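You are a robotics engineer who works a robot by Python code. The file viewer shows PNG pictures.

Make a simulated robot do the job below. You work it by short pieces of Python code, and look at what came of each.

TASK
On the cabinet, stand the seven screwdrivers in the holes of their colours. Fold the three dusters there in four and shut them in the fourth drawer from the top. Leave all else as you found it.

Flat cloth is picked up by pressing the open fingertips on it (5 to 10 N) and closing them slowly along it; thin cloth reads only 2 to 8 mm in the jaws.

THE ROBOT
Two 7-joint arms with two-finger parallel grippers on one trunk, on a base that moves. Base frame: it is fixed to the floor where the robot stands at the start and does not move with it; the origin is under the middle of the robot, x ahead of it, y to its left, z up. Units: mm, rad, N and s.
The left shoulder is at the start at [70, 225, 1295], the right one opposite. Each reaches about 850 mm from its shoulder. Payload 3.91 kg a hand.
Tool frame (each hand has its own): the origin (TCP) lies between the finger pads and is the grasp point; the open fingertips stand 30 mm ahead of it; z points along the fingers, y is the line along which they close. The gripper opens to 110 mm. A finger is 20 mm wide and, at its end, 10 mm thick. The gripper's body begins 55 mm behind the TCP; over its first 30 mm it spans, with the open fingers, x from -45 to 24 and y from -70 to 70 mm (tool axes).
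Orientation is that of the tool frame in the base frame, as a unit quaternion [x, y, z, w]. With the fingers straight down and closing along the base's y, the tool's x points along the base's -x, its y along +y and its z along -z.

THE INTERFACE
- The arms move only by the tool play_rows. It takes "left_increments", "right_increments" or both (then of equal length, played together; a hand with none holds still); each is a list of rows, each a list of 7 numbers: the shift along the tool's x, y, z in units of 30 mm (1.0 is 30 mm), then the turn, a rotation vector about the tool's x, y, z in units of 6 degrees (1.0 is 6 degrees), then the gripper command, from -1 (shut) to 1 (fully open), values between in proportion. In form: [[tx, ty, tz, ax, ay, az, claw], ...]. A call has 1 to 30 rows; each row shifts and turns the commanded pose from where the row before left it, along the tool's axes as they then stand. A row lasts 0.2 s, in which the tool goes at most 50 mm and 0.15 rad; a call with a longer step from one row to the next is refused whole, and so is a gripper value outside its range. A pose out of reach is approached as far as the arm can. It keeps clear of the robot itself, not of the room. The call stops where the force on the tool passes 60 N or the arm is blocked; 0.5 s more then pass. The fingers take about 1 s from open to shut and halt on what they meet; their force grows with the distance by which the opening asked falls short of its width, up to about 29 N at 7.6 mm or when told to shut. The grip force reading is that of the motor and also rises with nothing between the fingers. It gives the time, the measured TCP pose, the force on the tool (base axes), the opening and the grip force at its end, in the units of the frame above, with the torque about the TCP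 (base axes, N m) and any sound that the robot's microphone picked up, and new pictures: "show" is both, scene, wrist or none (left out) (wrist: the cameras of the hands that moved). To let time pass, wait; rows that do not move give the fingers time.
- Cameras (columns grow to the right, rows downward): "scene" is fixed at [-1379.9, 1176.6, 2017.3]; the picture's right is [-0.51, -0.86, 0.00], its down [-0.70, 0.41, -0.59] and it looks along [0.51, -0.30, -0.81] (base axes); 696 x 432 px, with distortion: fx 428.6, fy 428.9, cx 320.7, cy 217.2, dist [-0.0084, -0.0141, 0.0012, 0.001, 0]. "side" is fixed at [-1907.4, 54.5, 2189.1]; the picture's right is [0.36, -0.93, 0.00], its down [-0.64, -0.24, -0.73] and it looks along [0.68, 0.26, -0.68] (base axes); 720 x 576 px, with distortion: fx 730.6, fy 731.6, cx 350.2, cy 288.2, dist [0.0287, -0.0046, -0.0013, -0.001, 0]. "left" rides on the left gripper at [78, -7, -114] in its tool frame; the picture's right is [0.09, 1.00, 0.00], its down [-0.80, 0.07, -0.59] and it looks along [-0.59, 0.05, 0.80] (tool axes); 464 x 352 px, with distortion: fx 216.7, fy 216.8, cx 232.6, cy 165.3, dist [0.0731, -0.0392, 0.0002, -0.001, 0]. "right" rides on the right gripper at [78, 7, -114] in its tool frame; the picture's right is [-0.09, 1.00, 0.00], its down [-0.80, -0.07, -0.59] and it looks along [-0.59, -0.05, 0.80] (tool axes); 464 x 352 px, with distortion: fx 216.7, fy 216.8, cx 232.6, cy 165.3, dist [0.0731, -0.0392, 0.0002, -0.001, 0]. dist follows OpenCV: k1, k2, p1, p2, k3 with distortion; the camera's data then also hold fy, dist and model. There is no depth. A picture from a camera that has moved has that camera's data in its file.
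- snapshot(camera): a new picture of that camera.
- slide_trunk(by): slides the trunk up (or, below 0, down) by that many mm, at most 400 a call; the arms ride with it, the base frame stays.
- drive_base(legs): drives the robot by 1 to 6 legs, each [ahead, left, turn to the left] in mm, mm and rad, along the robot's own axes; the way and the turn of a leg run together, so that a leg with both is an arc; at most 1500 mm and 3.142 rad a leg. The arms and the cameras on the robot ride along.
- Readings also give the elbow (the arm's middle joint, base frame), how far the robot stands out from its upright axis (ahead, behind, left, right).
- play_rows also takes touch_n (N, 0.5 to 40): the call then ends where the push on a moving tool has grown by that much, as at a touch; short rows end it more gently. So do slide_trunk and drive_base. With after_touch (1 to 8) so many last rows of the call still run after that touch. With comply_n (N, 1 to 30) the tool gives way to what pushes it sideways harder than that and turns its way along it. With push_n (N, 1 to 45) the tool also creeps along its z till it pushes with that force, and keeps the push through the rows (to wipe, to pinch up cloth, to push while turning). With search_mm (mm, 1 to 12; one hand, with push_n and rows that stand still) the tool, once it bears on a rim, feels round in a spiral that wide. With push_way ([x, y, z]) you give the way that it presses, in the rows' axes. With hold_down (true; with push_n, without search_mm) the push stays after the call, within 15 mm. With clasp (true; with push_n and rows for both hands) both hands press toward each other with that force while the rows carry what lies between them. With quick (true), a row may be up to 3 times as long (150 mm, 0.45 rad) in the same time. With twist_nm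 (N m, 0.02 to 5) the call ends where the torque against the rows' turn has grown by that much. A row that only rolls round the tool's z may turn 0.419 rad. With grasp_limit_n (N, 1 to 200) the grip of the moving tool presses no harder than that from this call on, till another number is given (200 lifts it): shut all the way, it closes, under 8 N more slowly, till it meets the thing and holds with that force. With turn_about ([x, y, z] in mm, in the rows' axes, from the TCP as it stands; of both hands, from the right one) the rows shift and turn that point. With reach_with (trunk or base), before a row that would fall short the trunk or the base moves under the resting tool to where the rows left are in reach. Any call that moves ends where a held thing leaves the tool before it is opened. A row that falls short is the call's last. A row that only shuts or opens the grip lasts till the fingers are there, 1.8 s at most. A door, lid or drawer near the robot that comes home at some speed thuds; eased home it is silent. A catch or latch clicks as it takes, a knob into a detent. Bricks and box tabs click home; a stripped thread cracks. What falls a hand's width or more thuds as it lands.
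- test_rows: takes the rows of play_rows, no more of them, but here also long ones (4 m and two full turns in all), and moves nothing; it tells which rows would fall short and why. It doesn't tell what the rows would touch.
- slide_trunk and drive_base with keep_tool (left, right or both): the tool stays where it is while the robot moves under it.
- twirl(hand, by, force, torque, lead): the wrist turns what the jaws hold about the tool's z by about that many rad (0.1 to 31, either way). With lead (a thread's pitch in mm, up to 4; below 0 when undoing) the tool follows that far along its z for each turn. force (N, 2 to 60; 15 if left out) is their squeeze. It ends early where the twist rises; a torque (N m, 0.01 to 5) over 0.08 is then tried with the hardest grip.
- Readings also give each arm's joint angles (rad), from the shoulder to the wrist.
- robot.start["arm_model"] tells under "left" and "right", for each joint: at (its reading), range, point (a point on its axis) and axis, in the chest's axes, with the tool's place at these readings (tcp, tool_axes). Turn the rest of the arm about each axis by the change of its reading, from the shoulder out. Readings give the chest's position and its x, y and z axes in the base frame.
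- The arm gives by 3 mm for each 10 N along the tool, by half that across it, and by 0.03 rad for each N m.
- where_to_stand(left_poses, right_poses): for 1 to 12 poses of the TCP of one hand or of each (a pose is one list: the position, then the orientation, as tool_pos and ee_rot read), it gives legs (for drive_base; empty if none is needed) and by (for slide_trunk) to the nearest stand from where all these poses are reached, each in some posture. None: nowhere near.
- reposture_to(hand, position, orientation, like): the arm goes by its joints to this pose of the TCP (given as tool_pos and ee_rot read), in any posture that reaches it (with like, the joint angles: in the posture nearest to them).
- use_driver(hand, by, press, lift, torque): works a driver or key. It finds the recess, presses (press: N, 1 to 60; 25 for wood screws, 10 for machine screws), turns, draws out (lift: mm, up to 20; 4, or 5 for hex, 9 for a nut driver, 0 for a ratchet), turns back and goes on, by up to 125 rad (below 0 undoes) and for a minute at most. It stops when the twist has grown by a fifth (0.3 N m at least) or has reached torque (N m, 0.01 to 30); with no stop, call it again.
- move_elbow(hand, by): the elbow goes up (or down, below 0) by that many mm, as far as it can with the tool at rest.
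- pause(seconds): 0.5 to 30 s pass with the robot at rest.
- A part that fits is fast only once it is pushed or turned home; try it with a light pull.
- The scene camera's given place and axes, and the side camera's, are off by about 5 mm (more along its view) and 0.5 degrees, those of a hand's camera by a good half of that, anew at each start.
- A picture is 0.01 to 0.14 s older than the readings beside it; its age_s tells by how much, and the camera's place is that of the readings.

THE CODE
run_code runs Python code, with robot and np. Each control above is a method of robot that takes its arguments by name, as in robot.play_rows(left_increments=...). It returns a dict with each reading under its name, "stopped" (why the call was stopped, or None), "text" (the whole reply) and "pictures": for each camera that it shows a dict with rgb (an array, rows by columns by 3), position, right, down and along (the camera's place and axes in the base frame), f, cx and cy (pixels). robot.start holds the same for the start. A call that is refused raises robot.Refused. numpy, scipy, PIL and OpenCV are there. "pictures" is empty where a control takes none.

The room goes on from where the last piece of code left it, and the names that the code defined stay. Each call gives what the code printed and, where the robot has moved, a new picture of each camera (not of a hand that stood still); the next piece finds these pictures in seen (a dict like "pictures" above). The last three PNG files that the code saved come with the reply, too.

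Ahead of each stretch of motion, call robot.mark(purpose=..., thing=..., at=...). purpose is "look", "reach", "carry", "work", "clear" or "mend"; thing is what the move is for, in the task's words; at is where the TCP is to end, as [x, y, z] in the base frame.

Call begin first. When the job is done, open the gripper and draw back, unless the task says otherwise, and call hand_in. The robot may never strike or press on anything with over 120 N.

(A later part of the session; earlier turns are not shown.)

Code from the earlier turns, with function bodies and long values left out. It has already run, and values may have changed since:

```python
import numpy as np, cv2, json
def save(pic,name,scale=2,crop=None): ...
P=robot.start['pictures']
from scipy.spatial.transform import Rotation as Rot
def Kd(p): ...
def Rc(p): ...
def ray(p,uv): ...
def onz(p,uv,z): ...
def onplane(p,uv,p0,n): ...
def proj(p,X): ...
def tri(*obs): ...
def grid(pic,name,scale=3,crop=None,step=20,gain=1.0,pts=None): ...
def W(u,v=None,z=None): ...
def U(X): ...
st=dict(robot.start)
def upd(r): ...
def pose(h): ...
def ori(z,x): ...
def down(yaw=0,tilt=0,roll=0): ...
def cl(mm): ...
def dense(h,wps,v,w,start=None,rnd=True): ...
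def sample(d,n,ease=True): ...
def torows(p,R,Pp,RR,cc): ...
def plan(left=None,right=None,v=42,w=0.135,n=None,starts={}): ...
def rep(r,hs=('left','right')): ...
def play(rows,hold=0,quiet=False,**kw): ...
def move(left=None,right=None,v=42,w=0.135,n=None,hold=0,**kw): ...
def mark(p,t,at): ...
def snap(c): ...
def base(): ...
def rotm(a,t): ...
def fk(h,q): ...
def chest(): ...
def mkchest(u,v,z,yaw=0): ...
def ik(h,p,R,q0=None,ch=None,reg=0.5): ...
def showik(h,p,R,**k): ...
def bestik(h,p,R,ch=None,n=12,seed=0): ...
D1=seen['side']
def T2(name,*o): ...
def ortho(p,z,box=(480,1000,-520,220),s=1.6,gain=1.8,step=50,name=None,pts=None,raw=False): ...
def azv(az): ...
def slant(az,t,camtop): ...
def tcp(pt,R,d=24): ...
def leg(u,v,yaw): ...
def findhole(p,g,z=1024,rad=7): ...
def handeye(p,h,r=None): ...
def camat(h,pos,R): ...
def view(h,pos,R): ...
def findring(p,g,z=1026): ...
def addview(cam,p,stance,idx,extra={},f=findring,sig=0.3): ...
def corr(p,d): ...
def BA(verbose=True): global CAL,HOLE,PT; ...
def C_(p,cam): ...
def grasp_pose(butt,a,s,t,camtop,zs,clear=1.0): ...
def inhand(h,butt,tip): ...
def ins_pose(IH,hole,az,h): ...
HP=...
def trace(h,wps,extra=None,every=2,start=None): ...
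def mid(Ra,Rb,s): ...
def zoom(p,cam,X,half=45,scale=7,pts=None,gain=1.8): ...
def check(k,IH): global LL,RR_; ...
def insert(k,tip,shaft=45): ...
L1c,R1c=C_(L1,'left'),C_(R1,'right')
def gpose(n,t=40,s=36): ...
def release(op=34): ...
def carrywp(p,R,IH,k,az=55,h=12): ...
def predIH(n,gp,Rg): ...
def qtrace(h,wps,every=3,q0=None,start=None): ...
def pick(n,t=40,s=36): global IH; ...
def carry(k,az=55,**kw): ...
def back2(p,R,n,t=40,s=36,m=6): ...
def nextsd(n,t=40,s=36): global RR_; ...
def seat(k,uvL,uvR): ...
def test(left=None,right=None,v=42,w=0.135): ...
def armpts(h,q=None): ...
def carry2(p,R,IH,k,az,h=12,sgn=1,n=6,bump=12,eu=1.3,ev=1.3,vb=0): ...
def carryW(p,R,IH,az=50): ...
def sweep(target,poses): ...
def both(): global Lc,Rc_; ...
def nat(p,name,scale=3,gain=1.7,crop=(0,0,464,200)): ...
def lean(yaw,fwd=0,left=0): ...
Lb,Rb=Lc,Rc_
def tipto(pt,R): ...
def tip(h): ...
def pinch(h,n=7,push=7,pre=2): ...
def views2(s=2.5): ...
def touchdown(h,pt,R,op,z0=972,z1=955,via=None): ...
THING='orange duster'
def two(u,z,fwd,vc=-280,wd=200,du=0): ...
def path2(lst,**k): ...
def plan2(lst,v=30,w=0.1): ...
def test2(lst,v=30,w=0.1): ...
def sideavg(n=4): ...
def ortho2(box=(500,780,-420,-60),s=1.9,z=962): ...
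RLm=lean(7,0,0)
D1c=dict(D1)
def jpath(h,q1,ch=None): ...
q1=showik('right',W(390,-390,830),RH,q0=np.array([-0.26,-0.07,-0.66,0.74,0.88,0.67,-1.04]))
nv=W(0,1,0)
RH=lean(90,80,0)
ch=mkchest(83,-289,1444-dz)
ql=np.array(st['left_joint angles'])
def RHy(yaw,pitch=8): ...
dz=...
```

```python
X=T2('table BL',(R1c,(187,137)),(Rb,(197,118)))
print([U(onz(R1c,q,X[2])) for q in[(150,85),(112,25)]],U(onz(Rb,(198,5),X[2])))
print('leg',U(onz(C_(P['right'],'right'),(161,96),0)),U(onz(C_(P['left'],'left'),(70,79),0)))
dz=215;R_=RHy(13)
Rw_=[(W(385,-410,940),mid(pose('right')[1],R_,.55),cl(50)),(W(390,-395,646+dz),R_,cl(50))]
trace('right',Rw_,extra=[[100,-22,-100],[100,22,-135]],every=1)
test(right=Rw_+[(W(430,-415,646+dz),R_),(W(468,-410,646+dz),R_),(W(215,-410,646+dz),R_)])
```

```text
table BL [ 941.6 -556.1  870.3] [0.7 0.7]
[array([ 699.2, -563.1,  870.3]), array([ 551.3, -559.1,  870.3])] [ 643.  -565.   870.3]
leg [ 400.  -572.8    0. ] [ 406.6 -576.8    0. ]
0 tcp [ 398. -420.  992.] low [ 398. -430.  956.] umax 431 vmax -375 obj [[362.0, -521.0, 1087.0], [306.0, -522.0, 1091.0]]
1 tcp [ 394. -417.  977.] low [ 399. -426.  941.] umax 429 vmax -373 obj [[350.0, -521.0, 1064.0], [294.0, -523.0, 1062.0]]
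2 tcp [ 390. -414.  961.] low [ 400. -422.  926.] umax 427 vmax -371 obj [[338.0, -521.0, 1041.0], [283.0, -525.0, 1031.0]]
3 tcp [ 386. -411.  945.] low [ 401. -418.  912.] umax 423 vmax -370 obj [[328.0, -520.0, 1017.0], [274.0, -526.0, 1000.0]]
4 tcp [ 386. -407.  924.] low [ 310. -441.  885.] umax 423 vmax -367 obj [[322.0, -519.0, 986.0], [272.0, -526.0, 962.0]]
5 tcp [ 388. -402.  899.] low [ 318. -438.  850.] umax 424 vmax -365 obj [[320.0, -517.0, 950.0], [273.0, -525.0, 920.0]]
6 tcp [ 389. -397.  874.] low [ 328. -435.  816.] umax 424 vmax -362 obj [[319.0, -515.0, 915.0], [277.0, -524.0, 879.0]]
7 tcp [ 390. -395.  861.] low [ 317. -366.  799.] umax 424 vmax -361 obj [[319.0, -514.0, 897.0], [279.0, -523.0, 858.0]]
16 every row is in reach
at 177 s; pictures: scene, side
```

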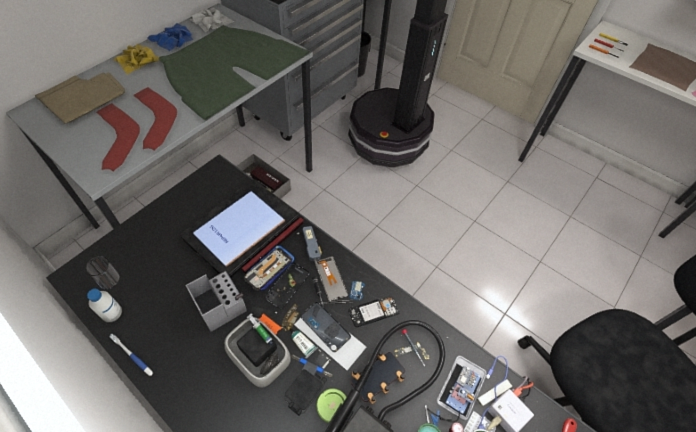

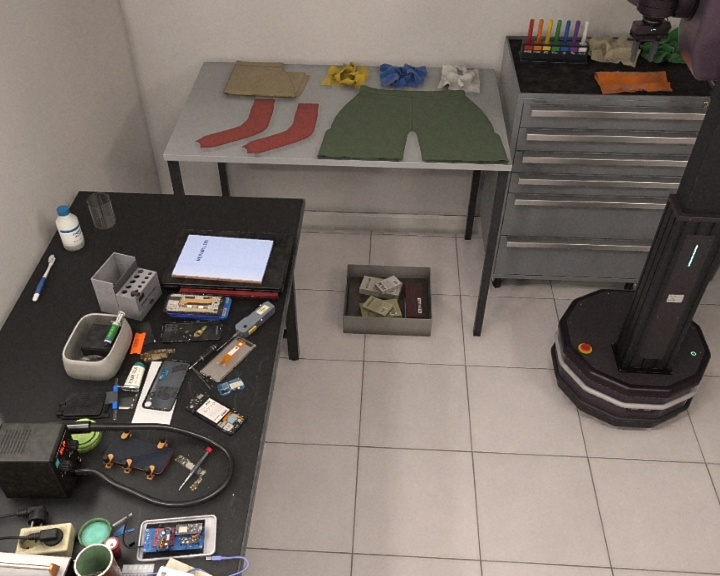

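```python
mark('reach','fourth drawer',W(468,-410,646))
r=move(right=Rw_)
r=upd(robot.slide_trunk(by=-215,keep_tool='left'));rep(r);print(U(st['chest position']))
views2();grid(Rc_,'a.png',3,(0,0,464,200),gain=1.6,pts=proj(Rc_,W(np.array([[480,-441,655],[480,-441,631],[480,-350,655],[480,-350,631],[512,-441,655]]))))
```

```text
t=182.4 stop=None
 right: U=[ 390.4 -393.9  860.5] z=[0.96, 0.23, -0.14] x=[0.23, -0.97, 0.0] F=[ 2.7 -0.8 -0.9] open=49.8 grip=0.0 q=[-0.08, 0.3, -1.44, 0.91, 1.29, 0.23, -0.66] elb=[ 125. -583. 1155.] 
  right joints allow a turn about the tool's z of: [5.061, -2.443]
t=186.3 stop=None
 left: U=[ 604.6 -215.9 1080. ] z=[0.01, 0.0, -1.0] x=[-0.99, -0.12, -0.01] F=[-0.7 -1.3 -0.1] open=49.4 grip=0.1 q=[2.04, 0.29, -1.89, 1.43, -1.46, 0.45, 2.79] elb=[ 411.    6. 1357.]
 right: U=[ 390.3 -394.3  646. ] z=[0.96, 0.23, -0.14] x=[0.23, -0.97, 0.0] F=[ 3.1  1.2 -1.5] open=49.8 grip=0.0 q=[-0.08, 0.31, -1.44, 0.91, 1.29, 0.23, -0.66] elb=[ 126. -584.  940.] 
  
[  80.1 -287.5 1230.8]
at 186 s; pictures: scene, right, side, b.png, a.png
```

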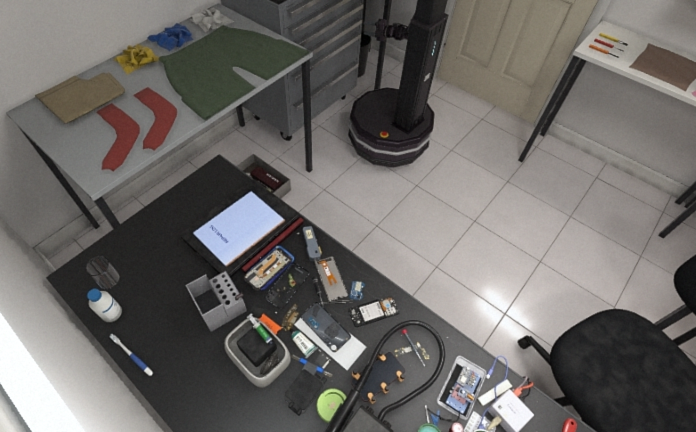

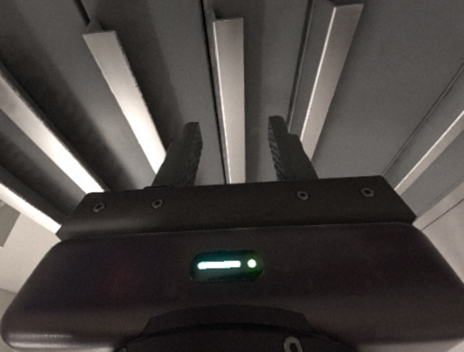

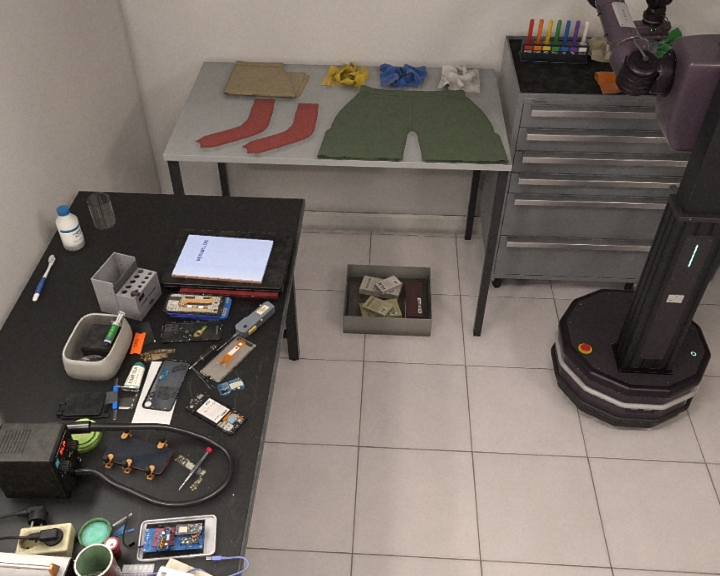

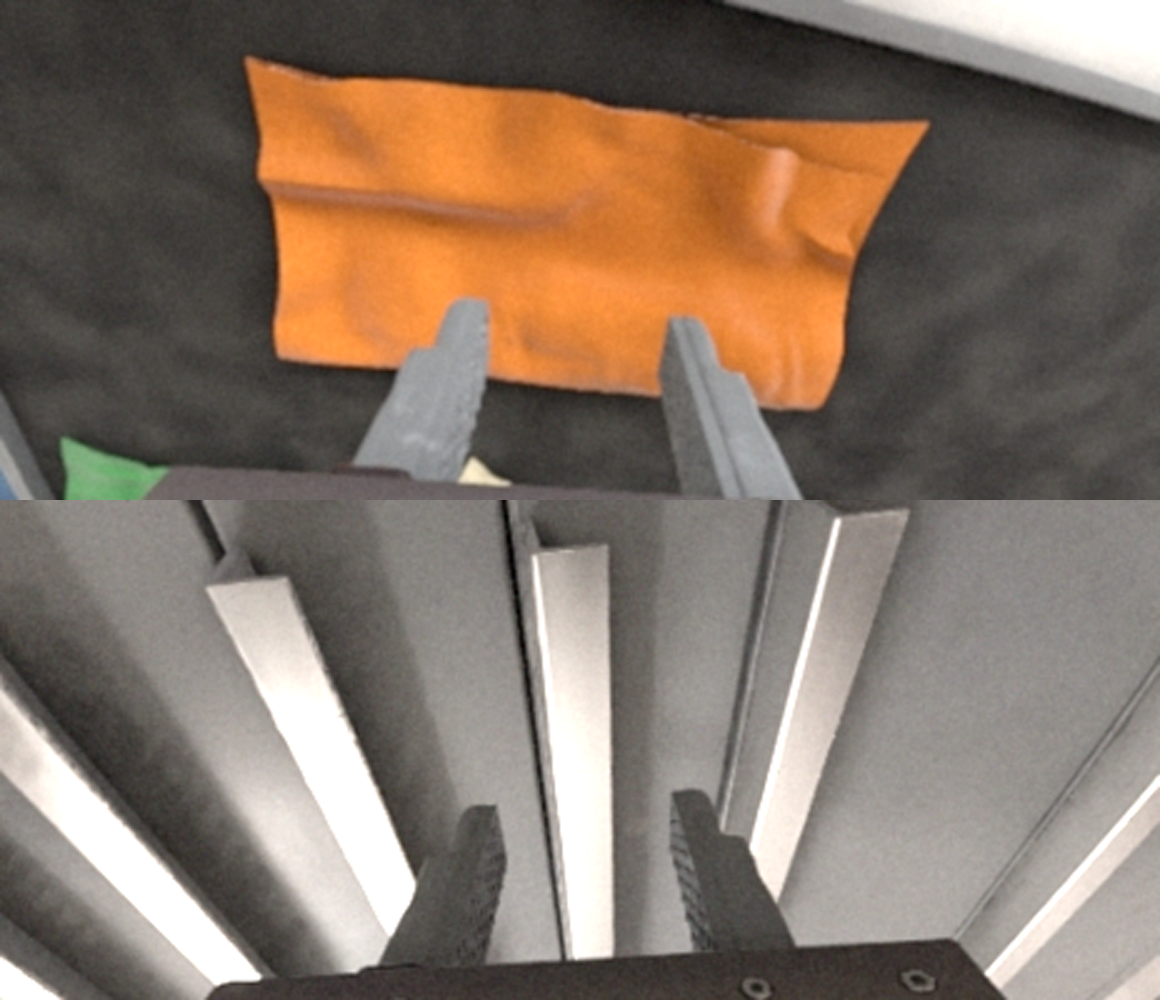

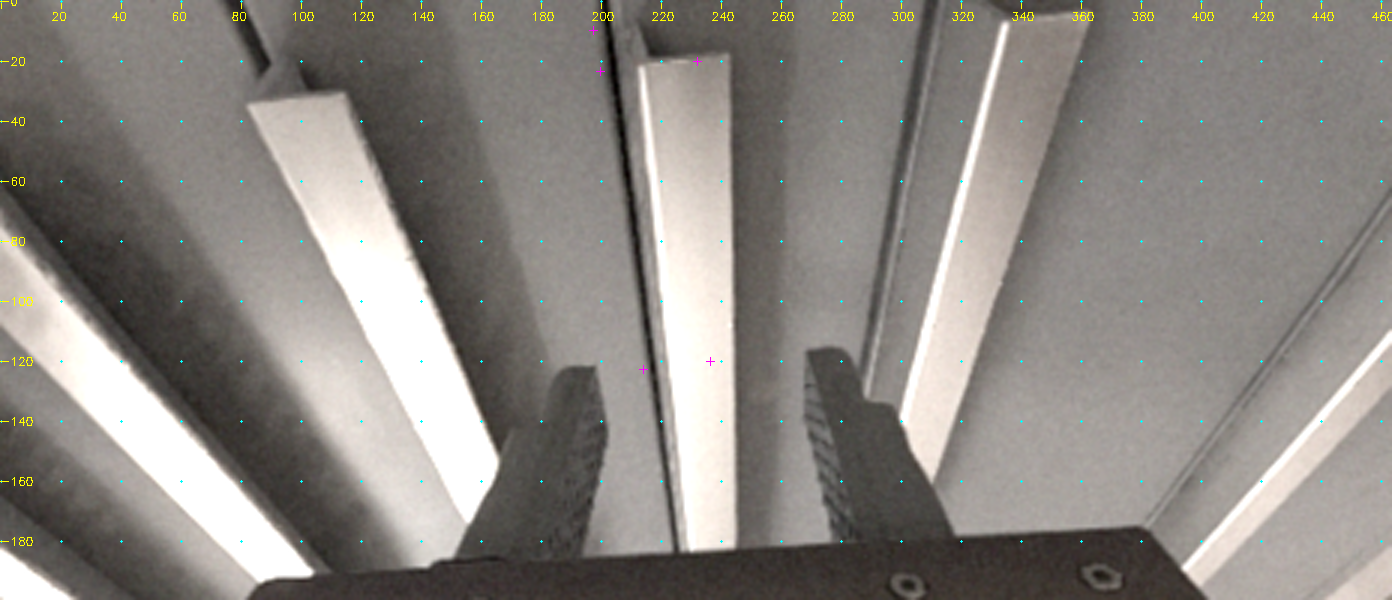

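```python
nu=W(1,0,0)
hs=[U(onplane(Rc_,q,W(480,0,0),nu)) for q in[(82,34),(115,30),(212.3,21),(243,17.5),(332.5,6),(363,3)]];print(hs)
zc=(hs[2][2]+hs[3][2])/2;R_=RHy(13,3)
Rw_=[(W(432,-412,zc+3),R_,cl(48)),(W(472,-408,zc+0.6),R_,cl(48))]
r=test(right=Rw_+[(W(215,-408,zc+0.6),R_)]);print(zc)
```

```text
[array([ 480. , -441.3,  737.7]), array([ 480. , -441.8,  714.9]), array([ 480. , -441.6,  645.6]), array([ 480. , -441.7,  622.7]), array([ 480. , -442.4,  554.4]), array([ 480. , -442.1,  530.4])]
10 every row is in reach
634.1474782519083
at 186 s; pictures: scene, side
```

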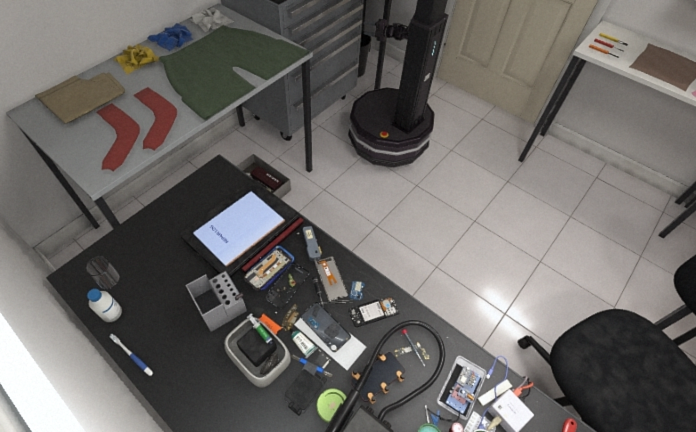

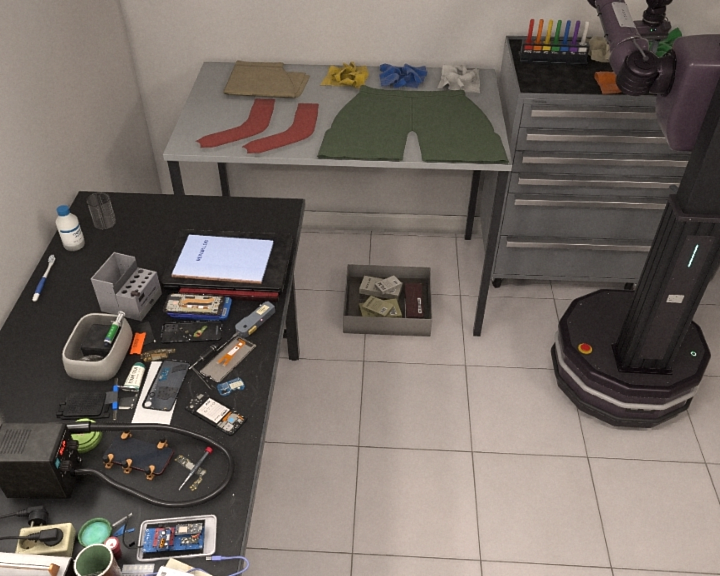

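```python
mark('reach','fourth drawer',Rw_[-1][0])
r=move(right=Rw_,v=20);assert not r['stopped']
r=play({'right_increments':[[0,0,0,0,0,0,-1]]});assert 15<r['right_opening']<30
p,R=pose('right');mark('work','fourth drawer',p+W(-250,0,0))
r=move(right=[(p+W(-35,0,0),R)],v=5,touch_n=38)
views2()
```

```text
t=187.8 stop=None
 right: U=[ 471.9 -408.   634.7] z=[0.97, 0.23, -0.06] x=[0.23, -0.97, 0.0] F=[ 0.9 -0.3 -2.7] open=49.8 grip=0.0 q=[0.02, 0.13, -1.21, 0.58, 1.18, 0.47, -0.56] elb=[ 159. -533.  931.] 
  right joints allow a turn about the tool's z of: [5.411, -2.793]
t=189.4 stop=None
 right: U=[ 472.3 -408.   635.9] z=[0.97, 0.23, -0.04] x=[0.23, -0.97, 0.0] F=[ 3.9 -0.  -2.6] open=24.7 grip=29.1 q=[0.02, 0.1, -1.18, 0.53, 1.19, 0.51, -0.54] elb=[ 161. -525.  931.] 
  right joints allow a turn about the tool's z of: [5.411, -2.793]
t=191.4 stop=None
 right: U=[ 438.1 -408.3  635.8] z=[0.97, 0.23, -0.03] x=[0.23, -0.97, -0.0] F=[ 6.9 -1.5 -2.7] open=24.3 grip=29.4 q=[-0.04, 0.12, -1.19, 0.57, 1.24, 0.52, -0.54] elb=[ 141. -531.  931.] 
  right joints allow a turn about the tool's z of: [5.236, -2.967]
at 191 s; pictures: scene, right, side, b.png
```

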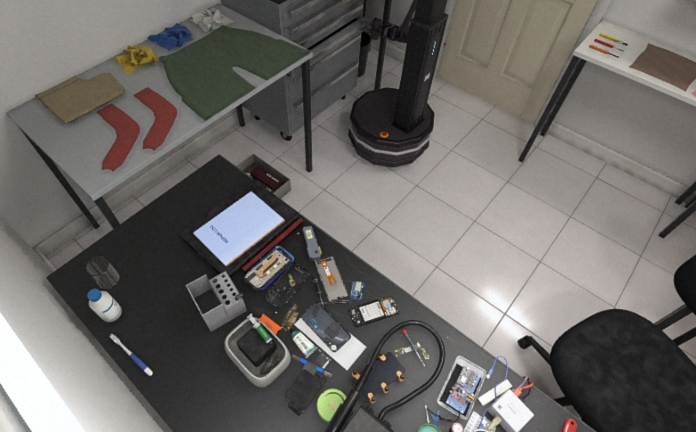

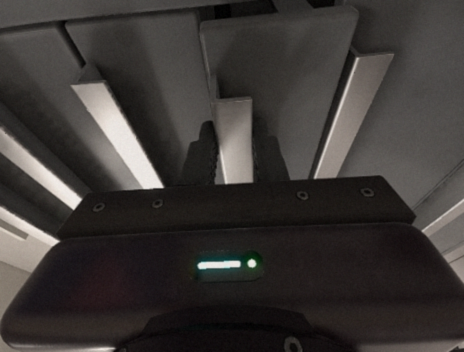

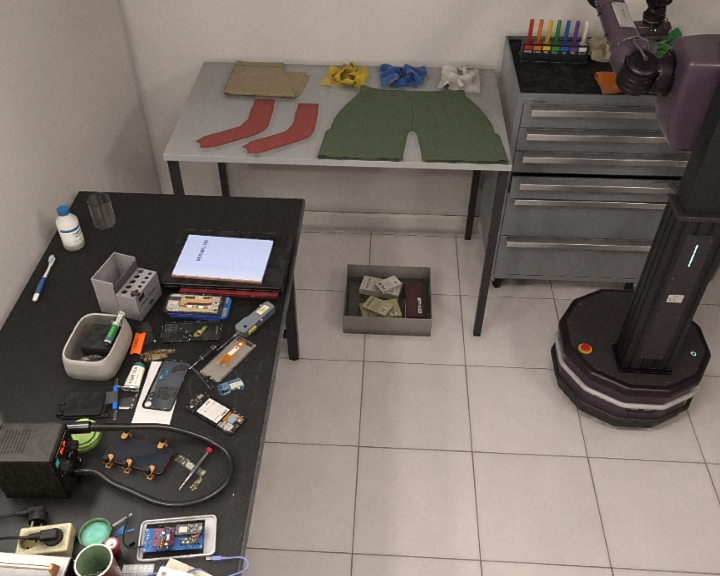

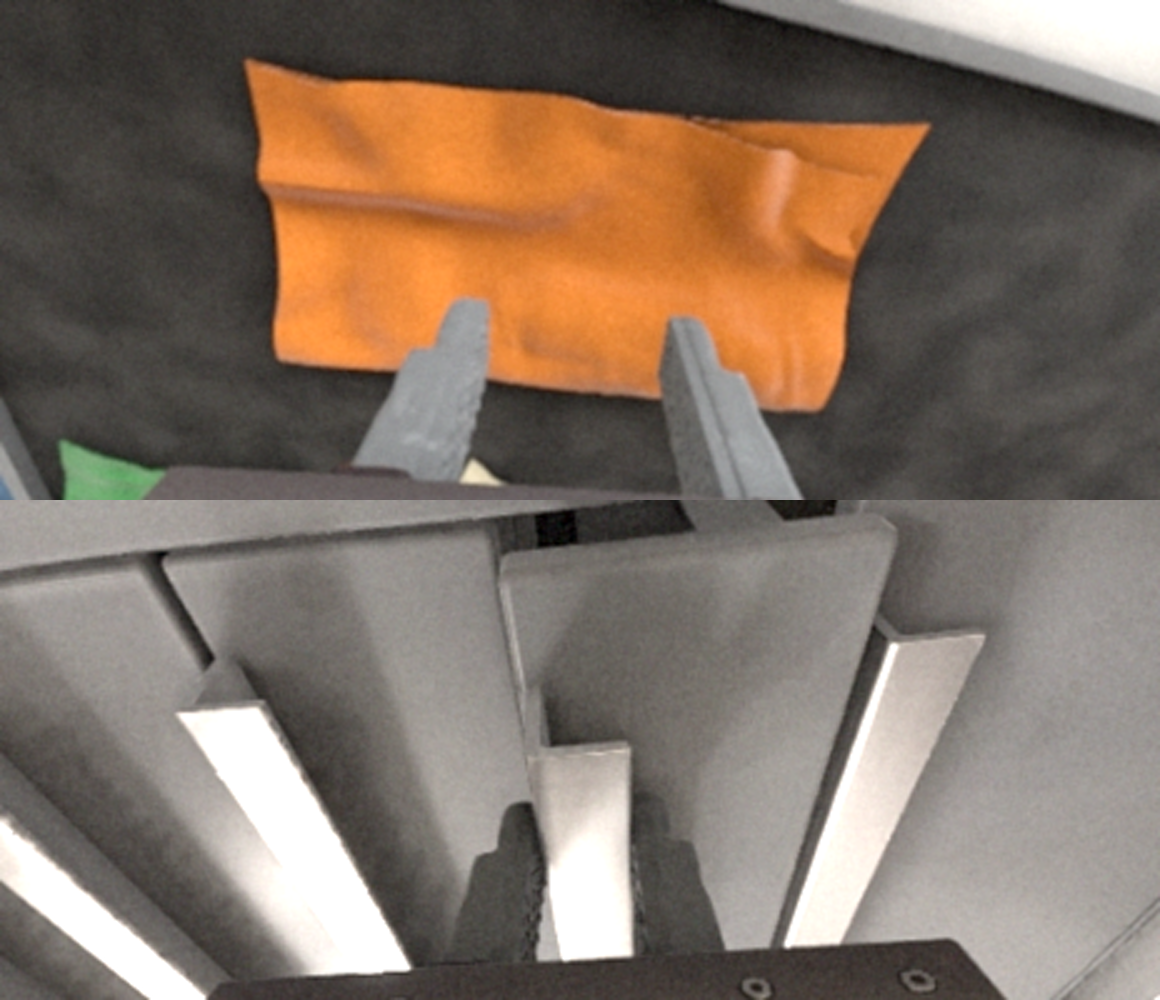

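```python
p,R=pose('right');pe=p+W(-212,0,0)
r=test(right=[(pe,R),(pe+W(-36,-12,0),R),(pe+W(-45,-60,60),R)])
if 'every' in r['text']:
    r=move(right=[(pe,R)],v=24,comply_n=12)
    Dn=sideavg();grid(Dn,'c.png',4,(480,100,720,300),step=20,gain=1.6)
```

```text
9 every row is in reach
t=194.2 stop=stopped in row 9 (right hand): the arm was blocked (hand on something outside); the commanded pose is now the measured one
 right: U=[ 264.8 -409.9  635.9] z=[0.97, 0.22, -0.03] x=[0.22, -0.97, -0.0] F=[ 0.2 -1.8 -5.7] open=24.3 grip=29.1 q=[-0.42, 0.02, -0.77, 0.6, 1.27, 1.06, -0.63] elb=[  37. -504.  951.] 
  right hand out of reach, approached as far as the arm can: row 9 (row 9: the arm would meet the robot's body; short by 19.0 mm and 0.0 rad) | right joints allow a turn about the tool's z of: [5.934, -0.175] | stops so far: 1 | stopped in row 9 (right hand): the arm was blocked (hand on something outside); the commanded pose is now the measured one
at 194 s; pictures: scene, right, side, c.png
```

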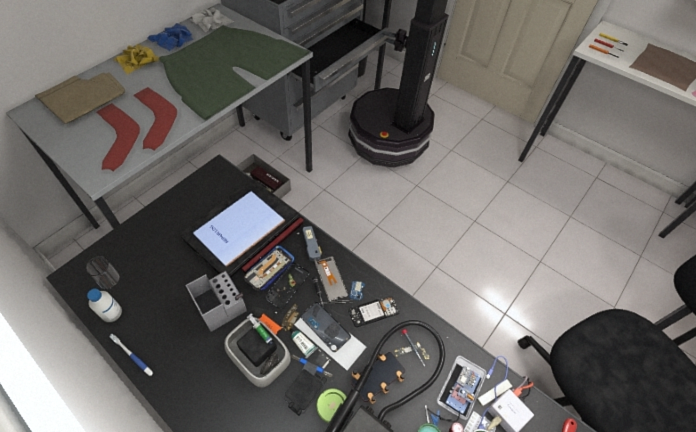

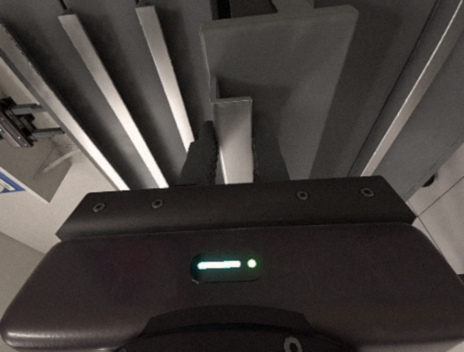

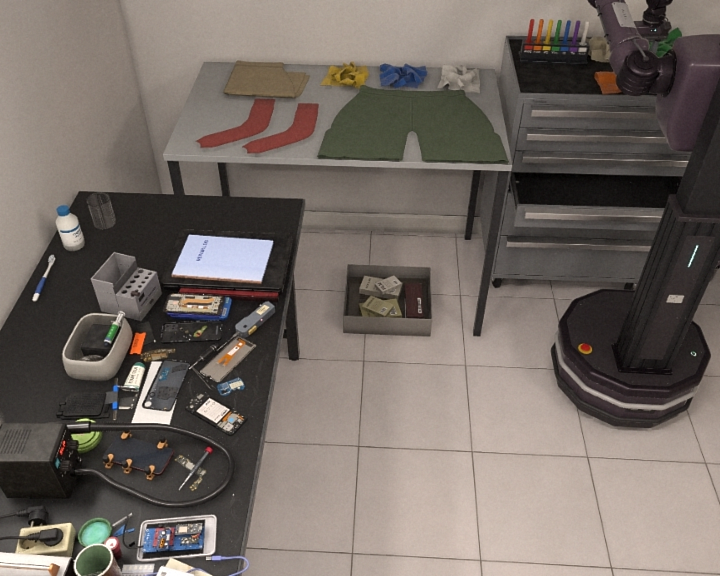

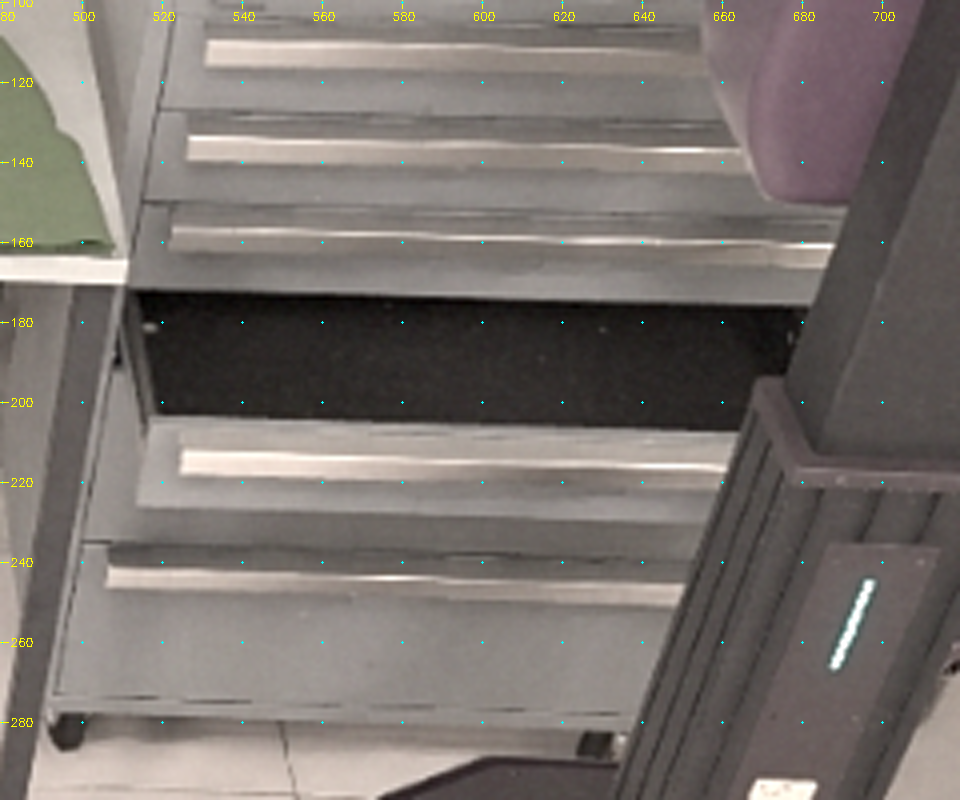

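```python
p,R=pose('right');R2_=RHy(32,2)
g=p+R.apply([0,0,14])
def about(g,R): return g-R.apply([0,0,14])
w1=[(about(g+W(-8,0,0),RHy(24,2)),RHy(24,2)),(about(g+W(-42,0,0),R2_),R2_)]
pe=w1[-1][0]
w2=[(pe-R2_.apply([0,0,45]),R2_),(pe+W(-35,-70,90),RHy(35,20))]
r=test(right=w1+w2,v=15,w=0.06)
if 'every' in r['text']:
    r=move(right=w1,v=14,w=0.08)
```

```text
17 every row is in reach
t=195.9 stop=None
 right: U=[ 228.2 -414.   635.8] z=[0.85, 0.52, -0.02] x=[0.52, -0.85, -0.01] F=[  7.7  -1.7 -10.6] open=24.3 grip=29.7 q=[-0.43, 0.22, -0.96, 0.68, 1.18, 1.13, -0.66] elb=[  33. -562.  957.] 
  right joints allow a turn about the tool's z of: [5.76, -2.618] | stops so far: 1
at 196 s; pictures: scene, right, side
```

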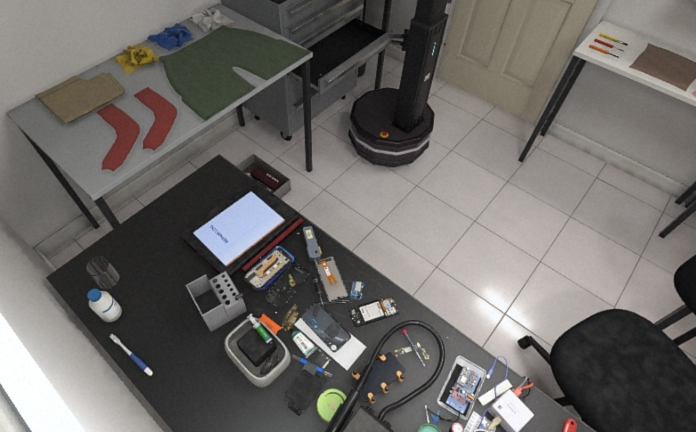

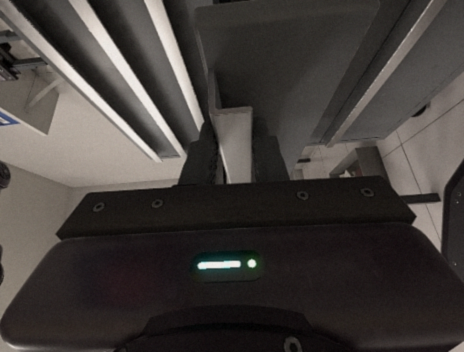

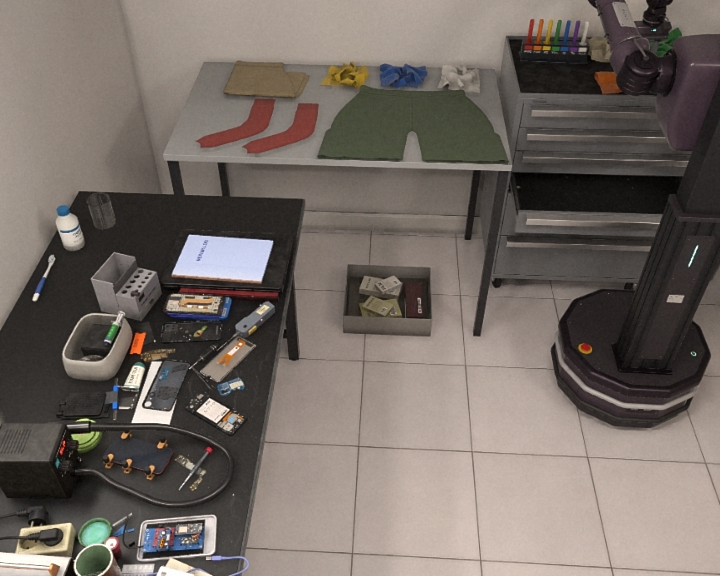

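```python
p,R=pose('right');RWt=lean(90,15,22)
Rw_=[(p-R.apply([0,0,42]),R,cl(50)),(W(195,-465,730),mid(R,RWt,.25),cl(50)),(W(260,-430,800),mid(R,RWt,.65),cl(40)),(W(335,-385,815),RWt,cl(36))]
trace('right',Rw_,extra=[[100,-22,-100],[100,22,-135]],every=2);r=test(right=Rw_)
if 'every' in r['text']:
    mark('clear','fourth drawer',Rw_[-1][0])
    play({'right_increments':[[0,0,0,0,0,0,cl(50)]]},quiet=True);r=move(right=Rw_,v=36);views2()
    ortho(Rc_,580,(200,560,-500,200),1.6,name='a.png',gain=2.5)
```

```text
0 tcp [ 211. -425.  636.] low [ 175. -474.  567.] umax 242 vmax -400 obj [[179.0, -562.0, 660.0], [148.0, -581.0, 617.0]]
2 tcp [ 194. -453.  691.] low [ 145. -503.  631.] umax 228 vmax -429 obj [[164.0, -589.0, 723.0], [125.0, -608.0, 687.0]]
4 tcp [ 211. -456.  747.] low [ 147. -506.  703.] umax 248 vmax -433 obj [[186.0, -591.0, 789.0], [139.0, -609.0, 764.0]]
6 tcp [ 243. -439.  782.] low [ 253. -435.  746.] umax 280 vmax -416 obj [[227.0, -572.0, 832.0], [174.0, -589.0, 820.0]]
8 tcp [ 281. -417.  804.] low [ 282. -415.  767.] umax 318 vmax -395 obj [[274.0, -549.0, 860.0], [220.0, -564.0, 862.0]]
10 tcp [ 324. -391.  813.] low [ 315. -389.  777.] umax 377 vmax -370 obj [[328.0, -522.0, 872.0], [276.0, -535.0, 888.0]]
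11 tcp [ 335. -385.  815.] low [ 324. -383.  779.] umax 392 vmax -364 obj [[342.0, -515.0, 874.0], [291.0, -528.0, 894.0]]
12 every row is in reach
t=200.7 stop=None
 right: U=[ 337.4 -381.6  813.2] z=[0.22, 0.36, -0.91] x=[0.1, -0.93, -0.35] F=[ 0.3 -0.5 -0.6] open=36.1 grip=0.1 q=[0.08, 1.03, -0.93, 2.34, -0.74, -0.81, 0.4] elb=[ 172. -762. 1067.] 
  right joints allow a turn about the tool's z of: [3.491, -3.491] | stops so far: 1
at 201 s; pictures: scene, right, side, b.png, a.png
```

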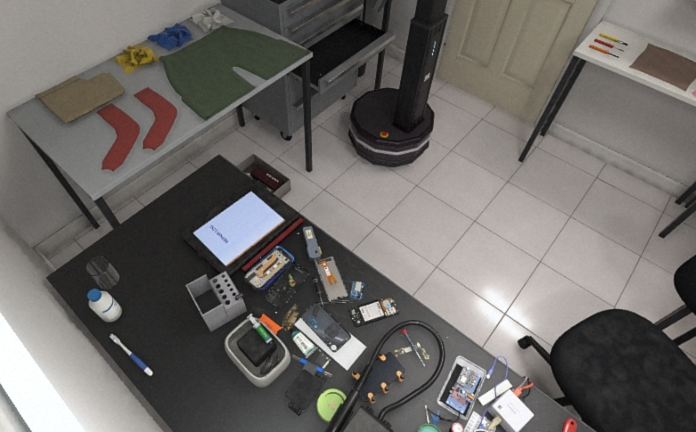

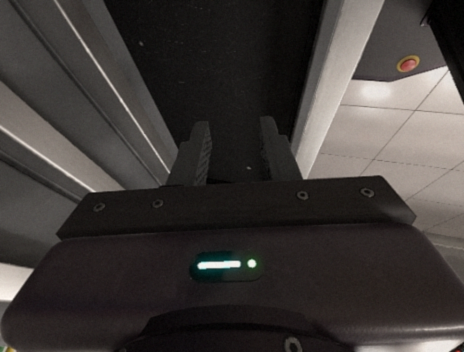

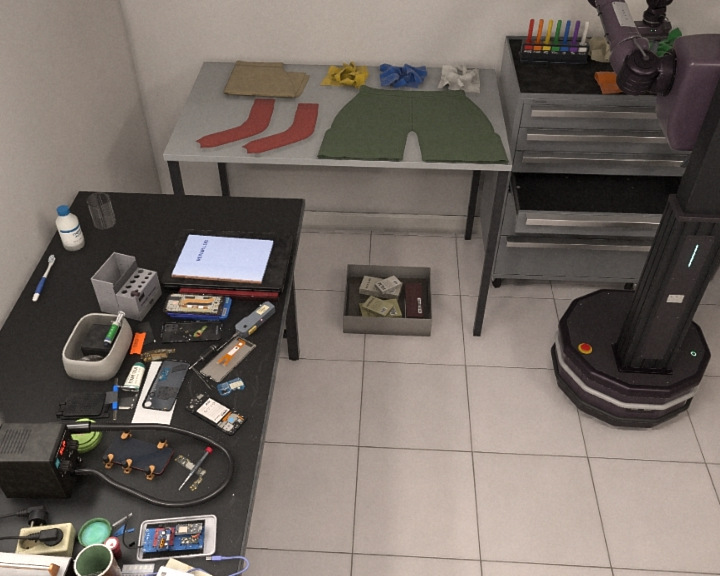

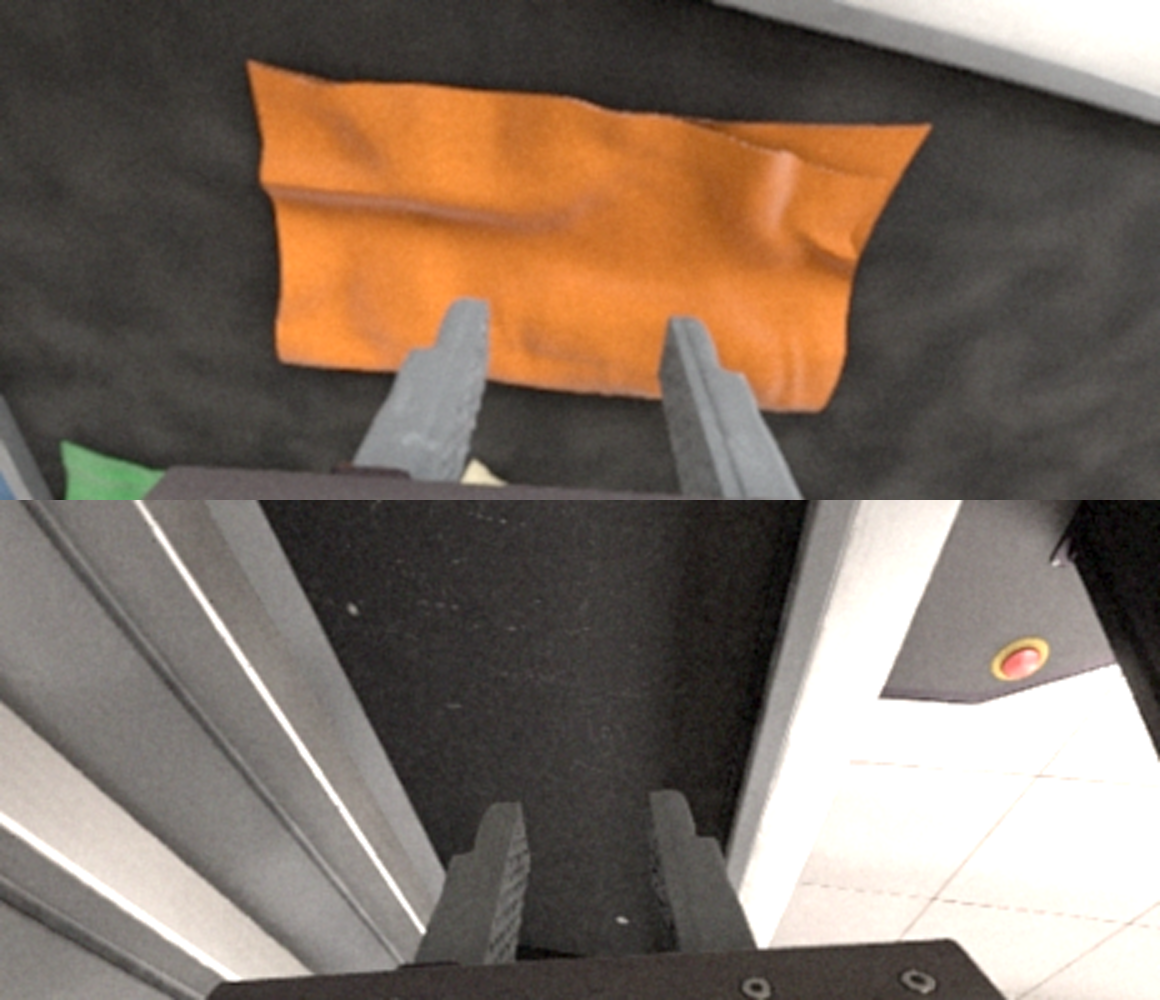

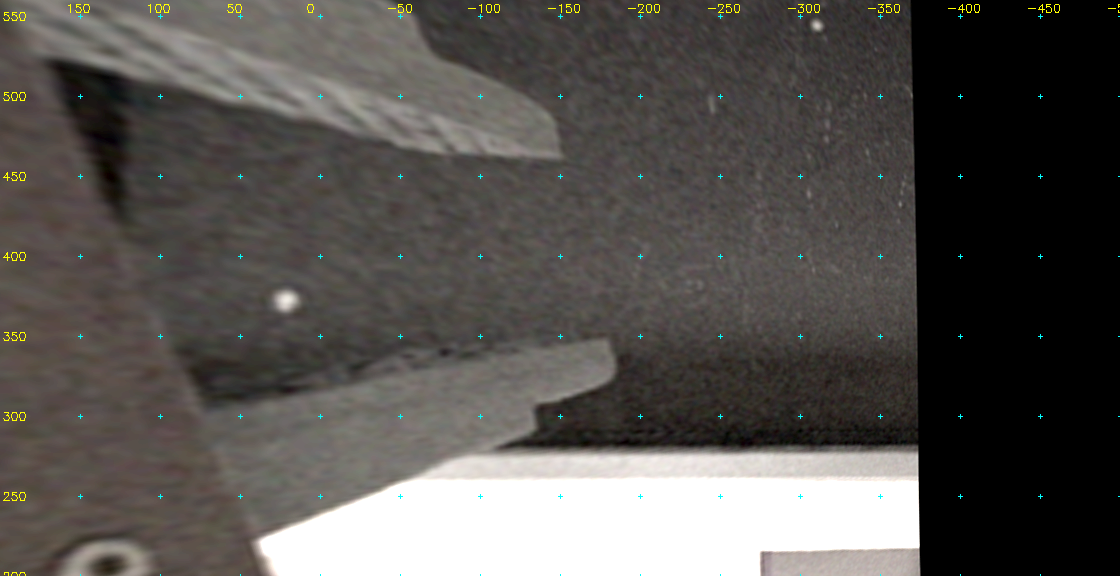

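```python
RLm=lean(6.5,0,0)
r=touchdown('left',(612,-214.5),RLm,52,z0=974,z1=956)
mark('work',THING,pose('left')[0]);r=pinch('left',n=9,push=8);views2()
ortho(Lc,965,(510,740,-400,-50),3.2,step=50,name='a.png')
```

```text
touch [ 612.8 -214.4  962.6] True [1.0, 0.6, 0.2]
t=212.9 stop=None
 left: U=[ 612.8 -214.8  992.1] z=[0.0, -0.0, -1.0] x=[-0.99, -0.11, -0.0] F=[ 1.1 -0.2  8.3] open=6.5 grip=6.0 q=[1.96, 0.26, -2.08, 1.45, -1.21, 0.42, 2.86] elb=[ 423.   -1. 1334.] 
  left joints allow a turn about the tool's z of: [6.109, -0.175] | stops so far: 1
[ 612.8 -215.   962.1]
at 213 s; pictures: scene, left, side, b.png, a.png
```

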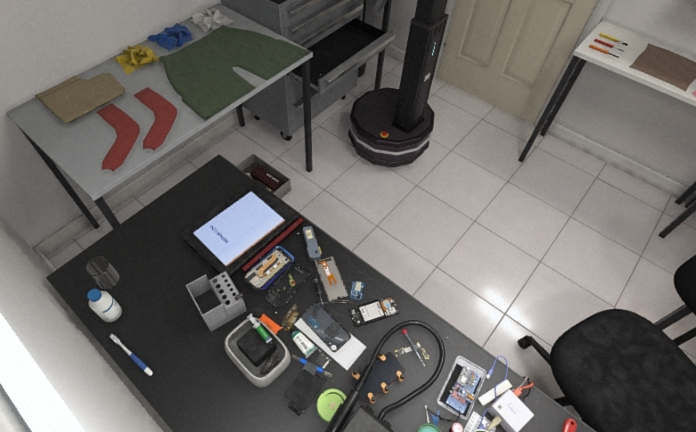

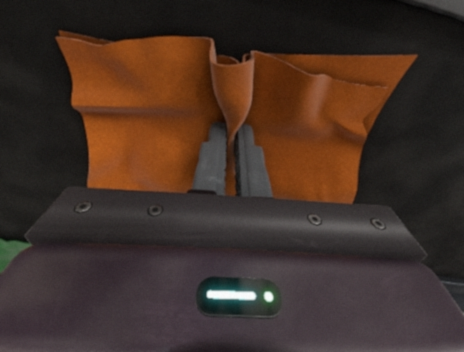

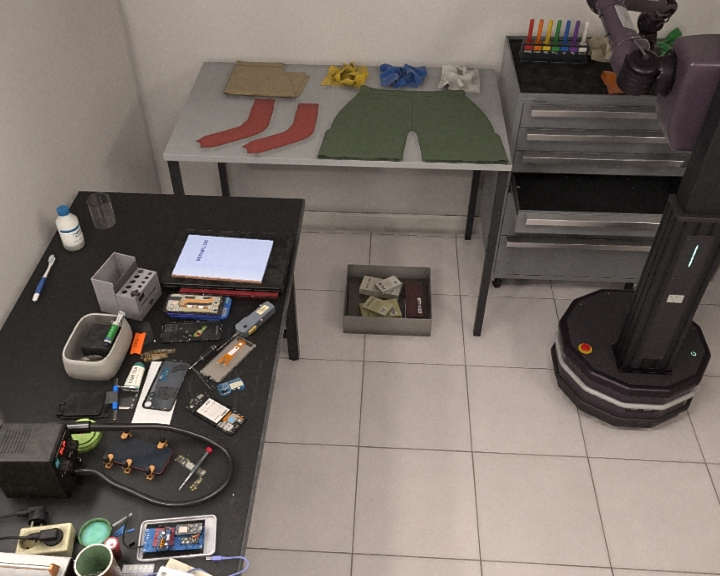

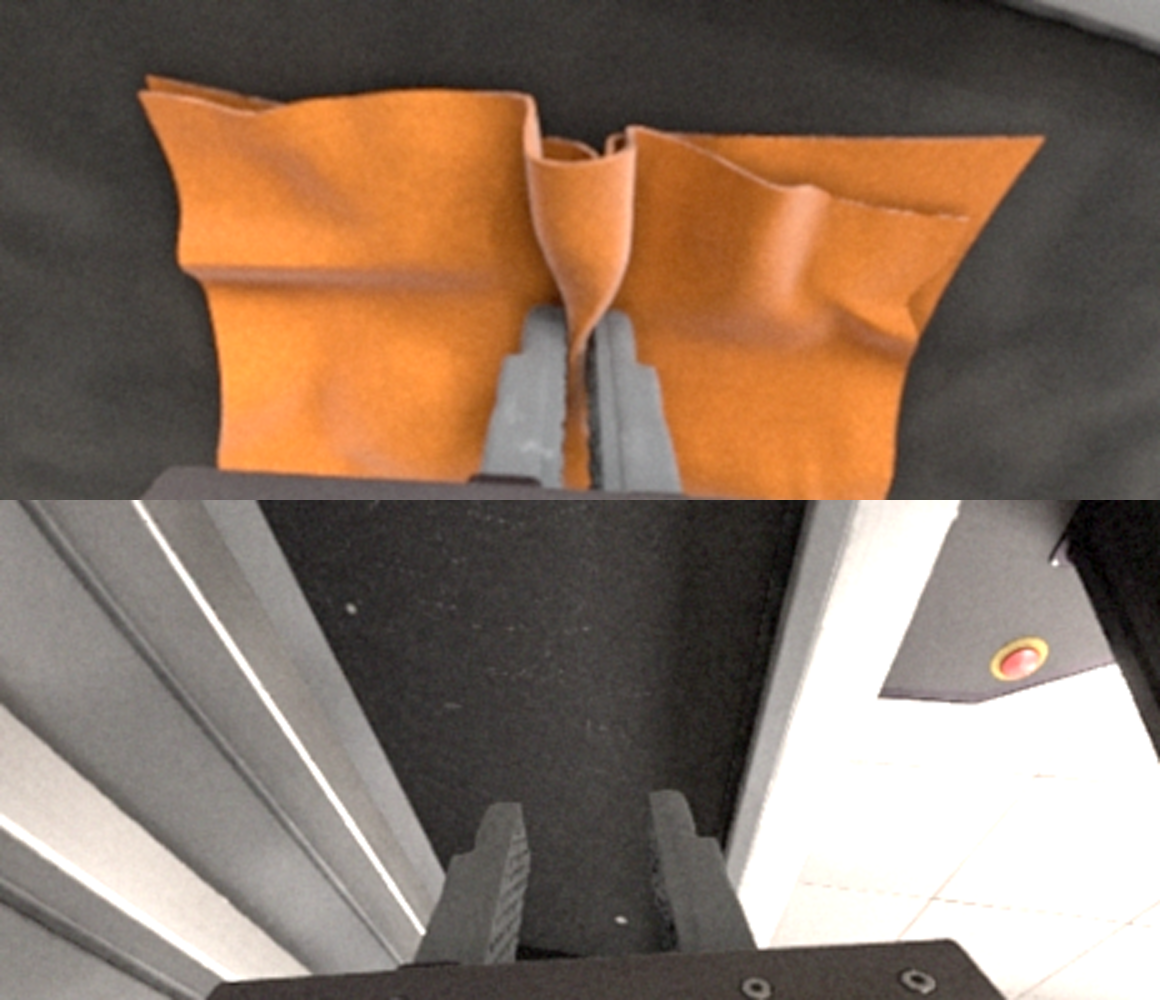

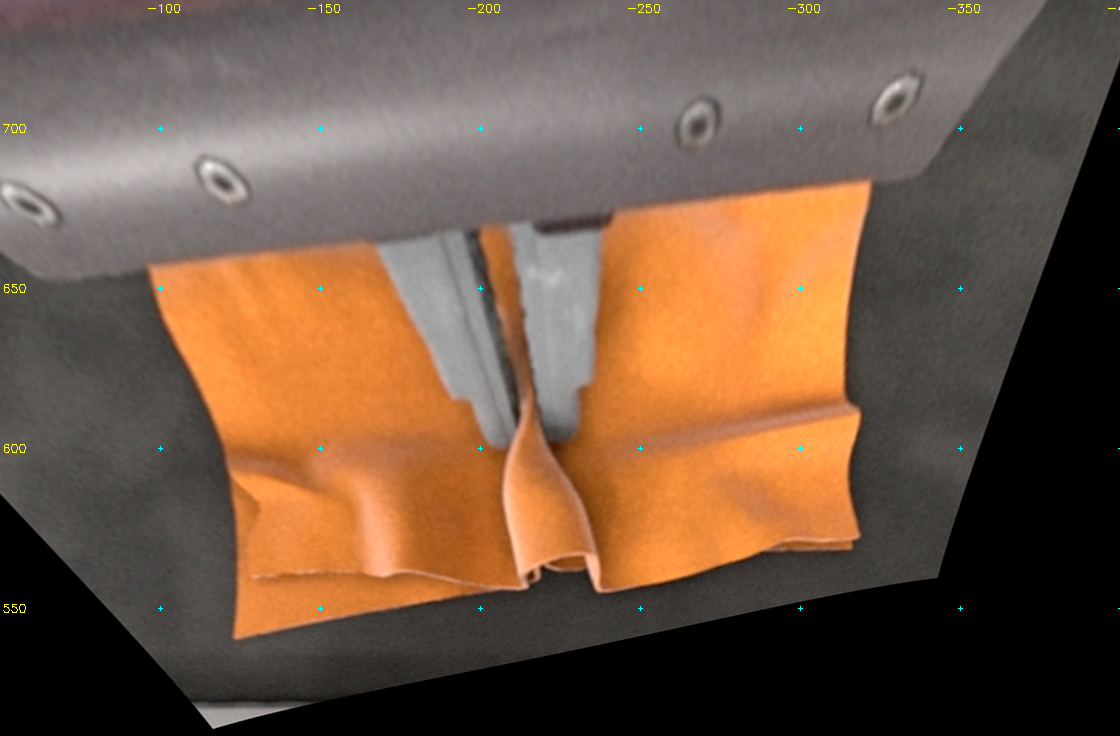

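```python
R0_=lean(0,5,0)
Lw=[(tipto((612,-215,966),RLm),RLm,-1,2),(tipto((605,-205,1030),lean(3,2)),lean(3,2),-1),(tipto((590,-180,1085),R0_),R0_,-1)]
r=test(left=Lw);assert 'every' in r['text']
r=move(left=Lw,v=18,hold=2);both();Dn=sideavg();grid(Dn,'c.png',7,(570,10,720,110),step=10,gain=1.4);nat(Lc,'b.png',3)
```

```text
7 every row is in reach
t=215.6 stop=None
 left: U=[ 587.1 -178.5 1110.8] z=[0.08, 0.0, -1.0] x=[-1.0, -0.0, -0.08] F=[ 0.2 -0.9 -0.9] open=3.8 grip=28.5 q=[2.27, 0.41, -2.06, 1.67, -1.3, 0.53, 2.76] elb=[ 368.   41. 1406.] 
  left joints allow a turn about the tool's z of: [5.934, -0.175] | stops so far: 1
at 216 s; pictures: scene, left, side, c.png, b.png
```

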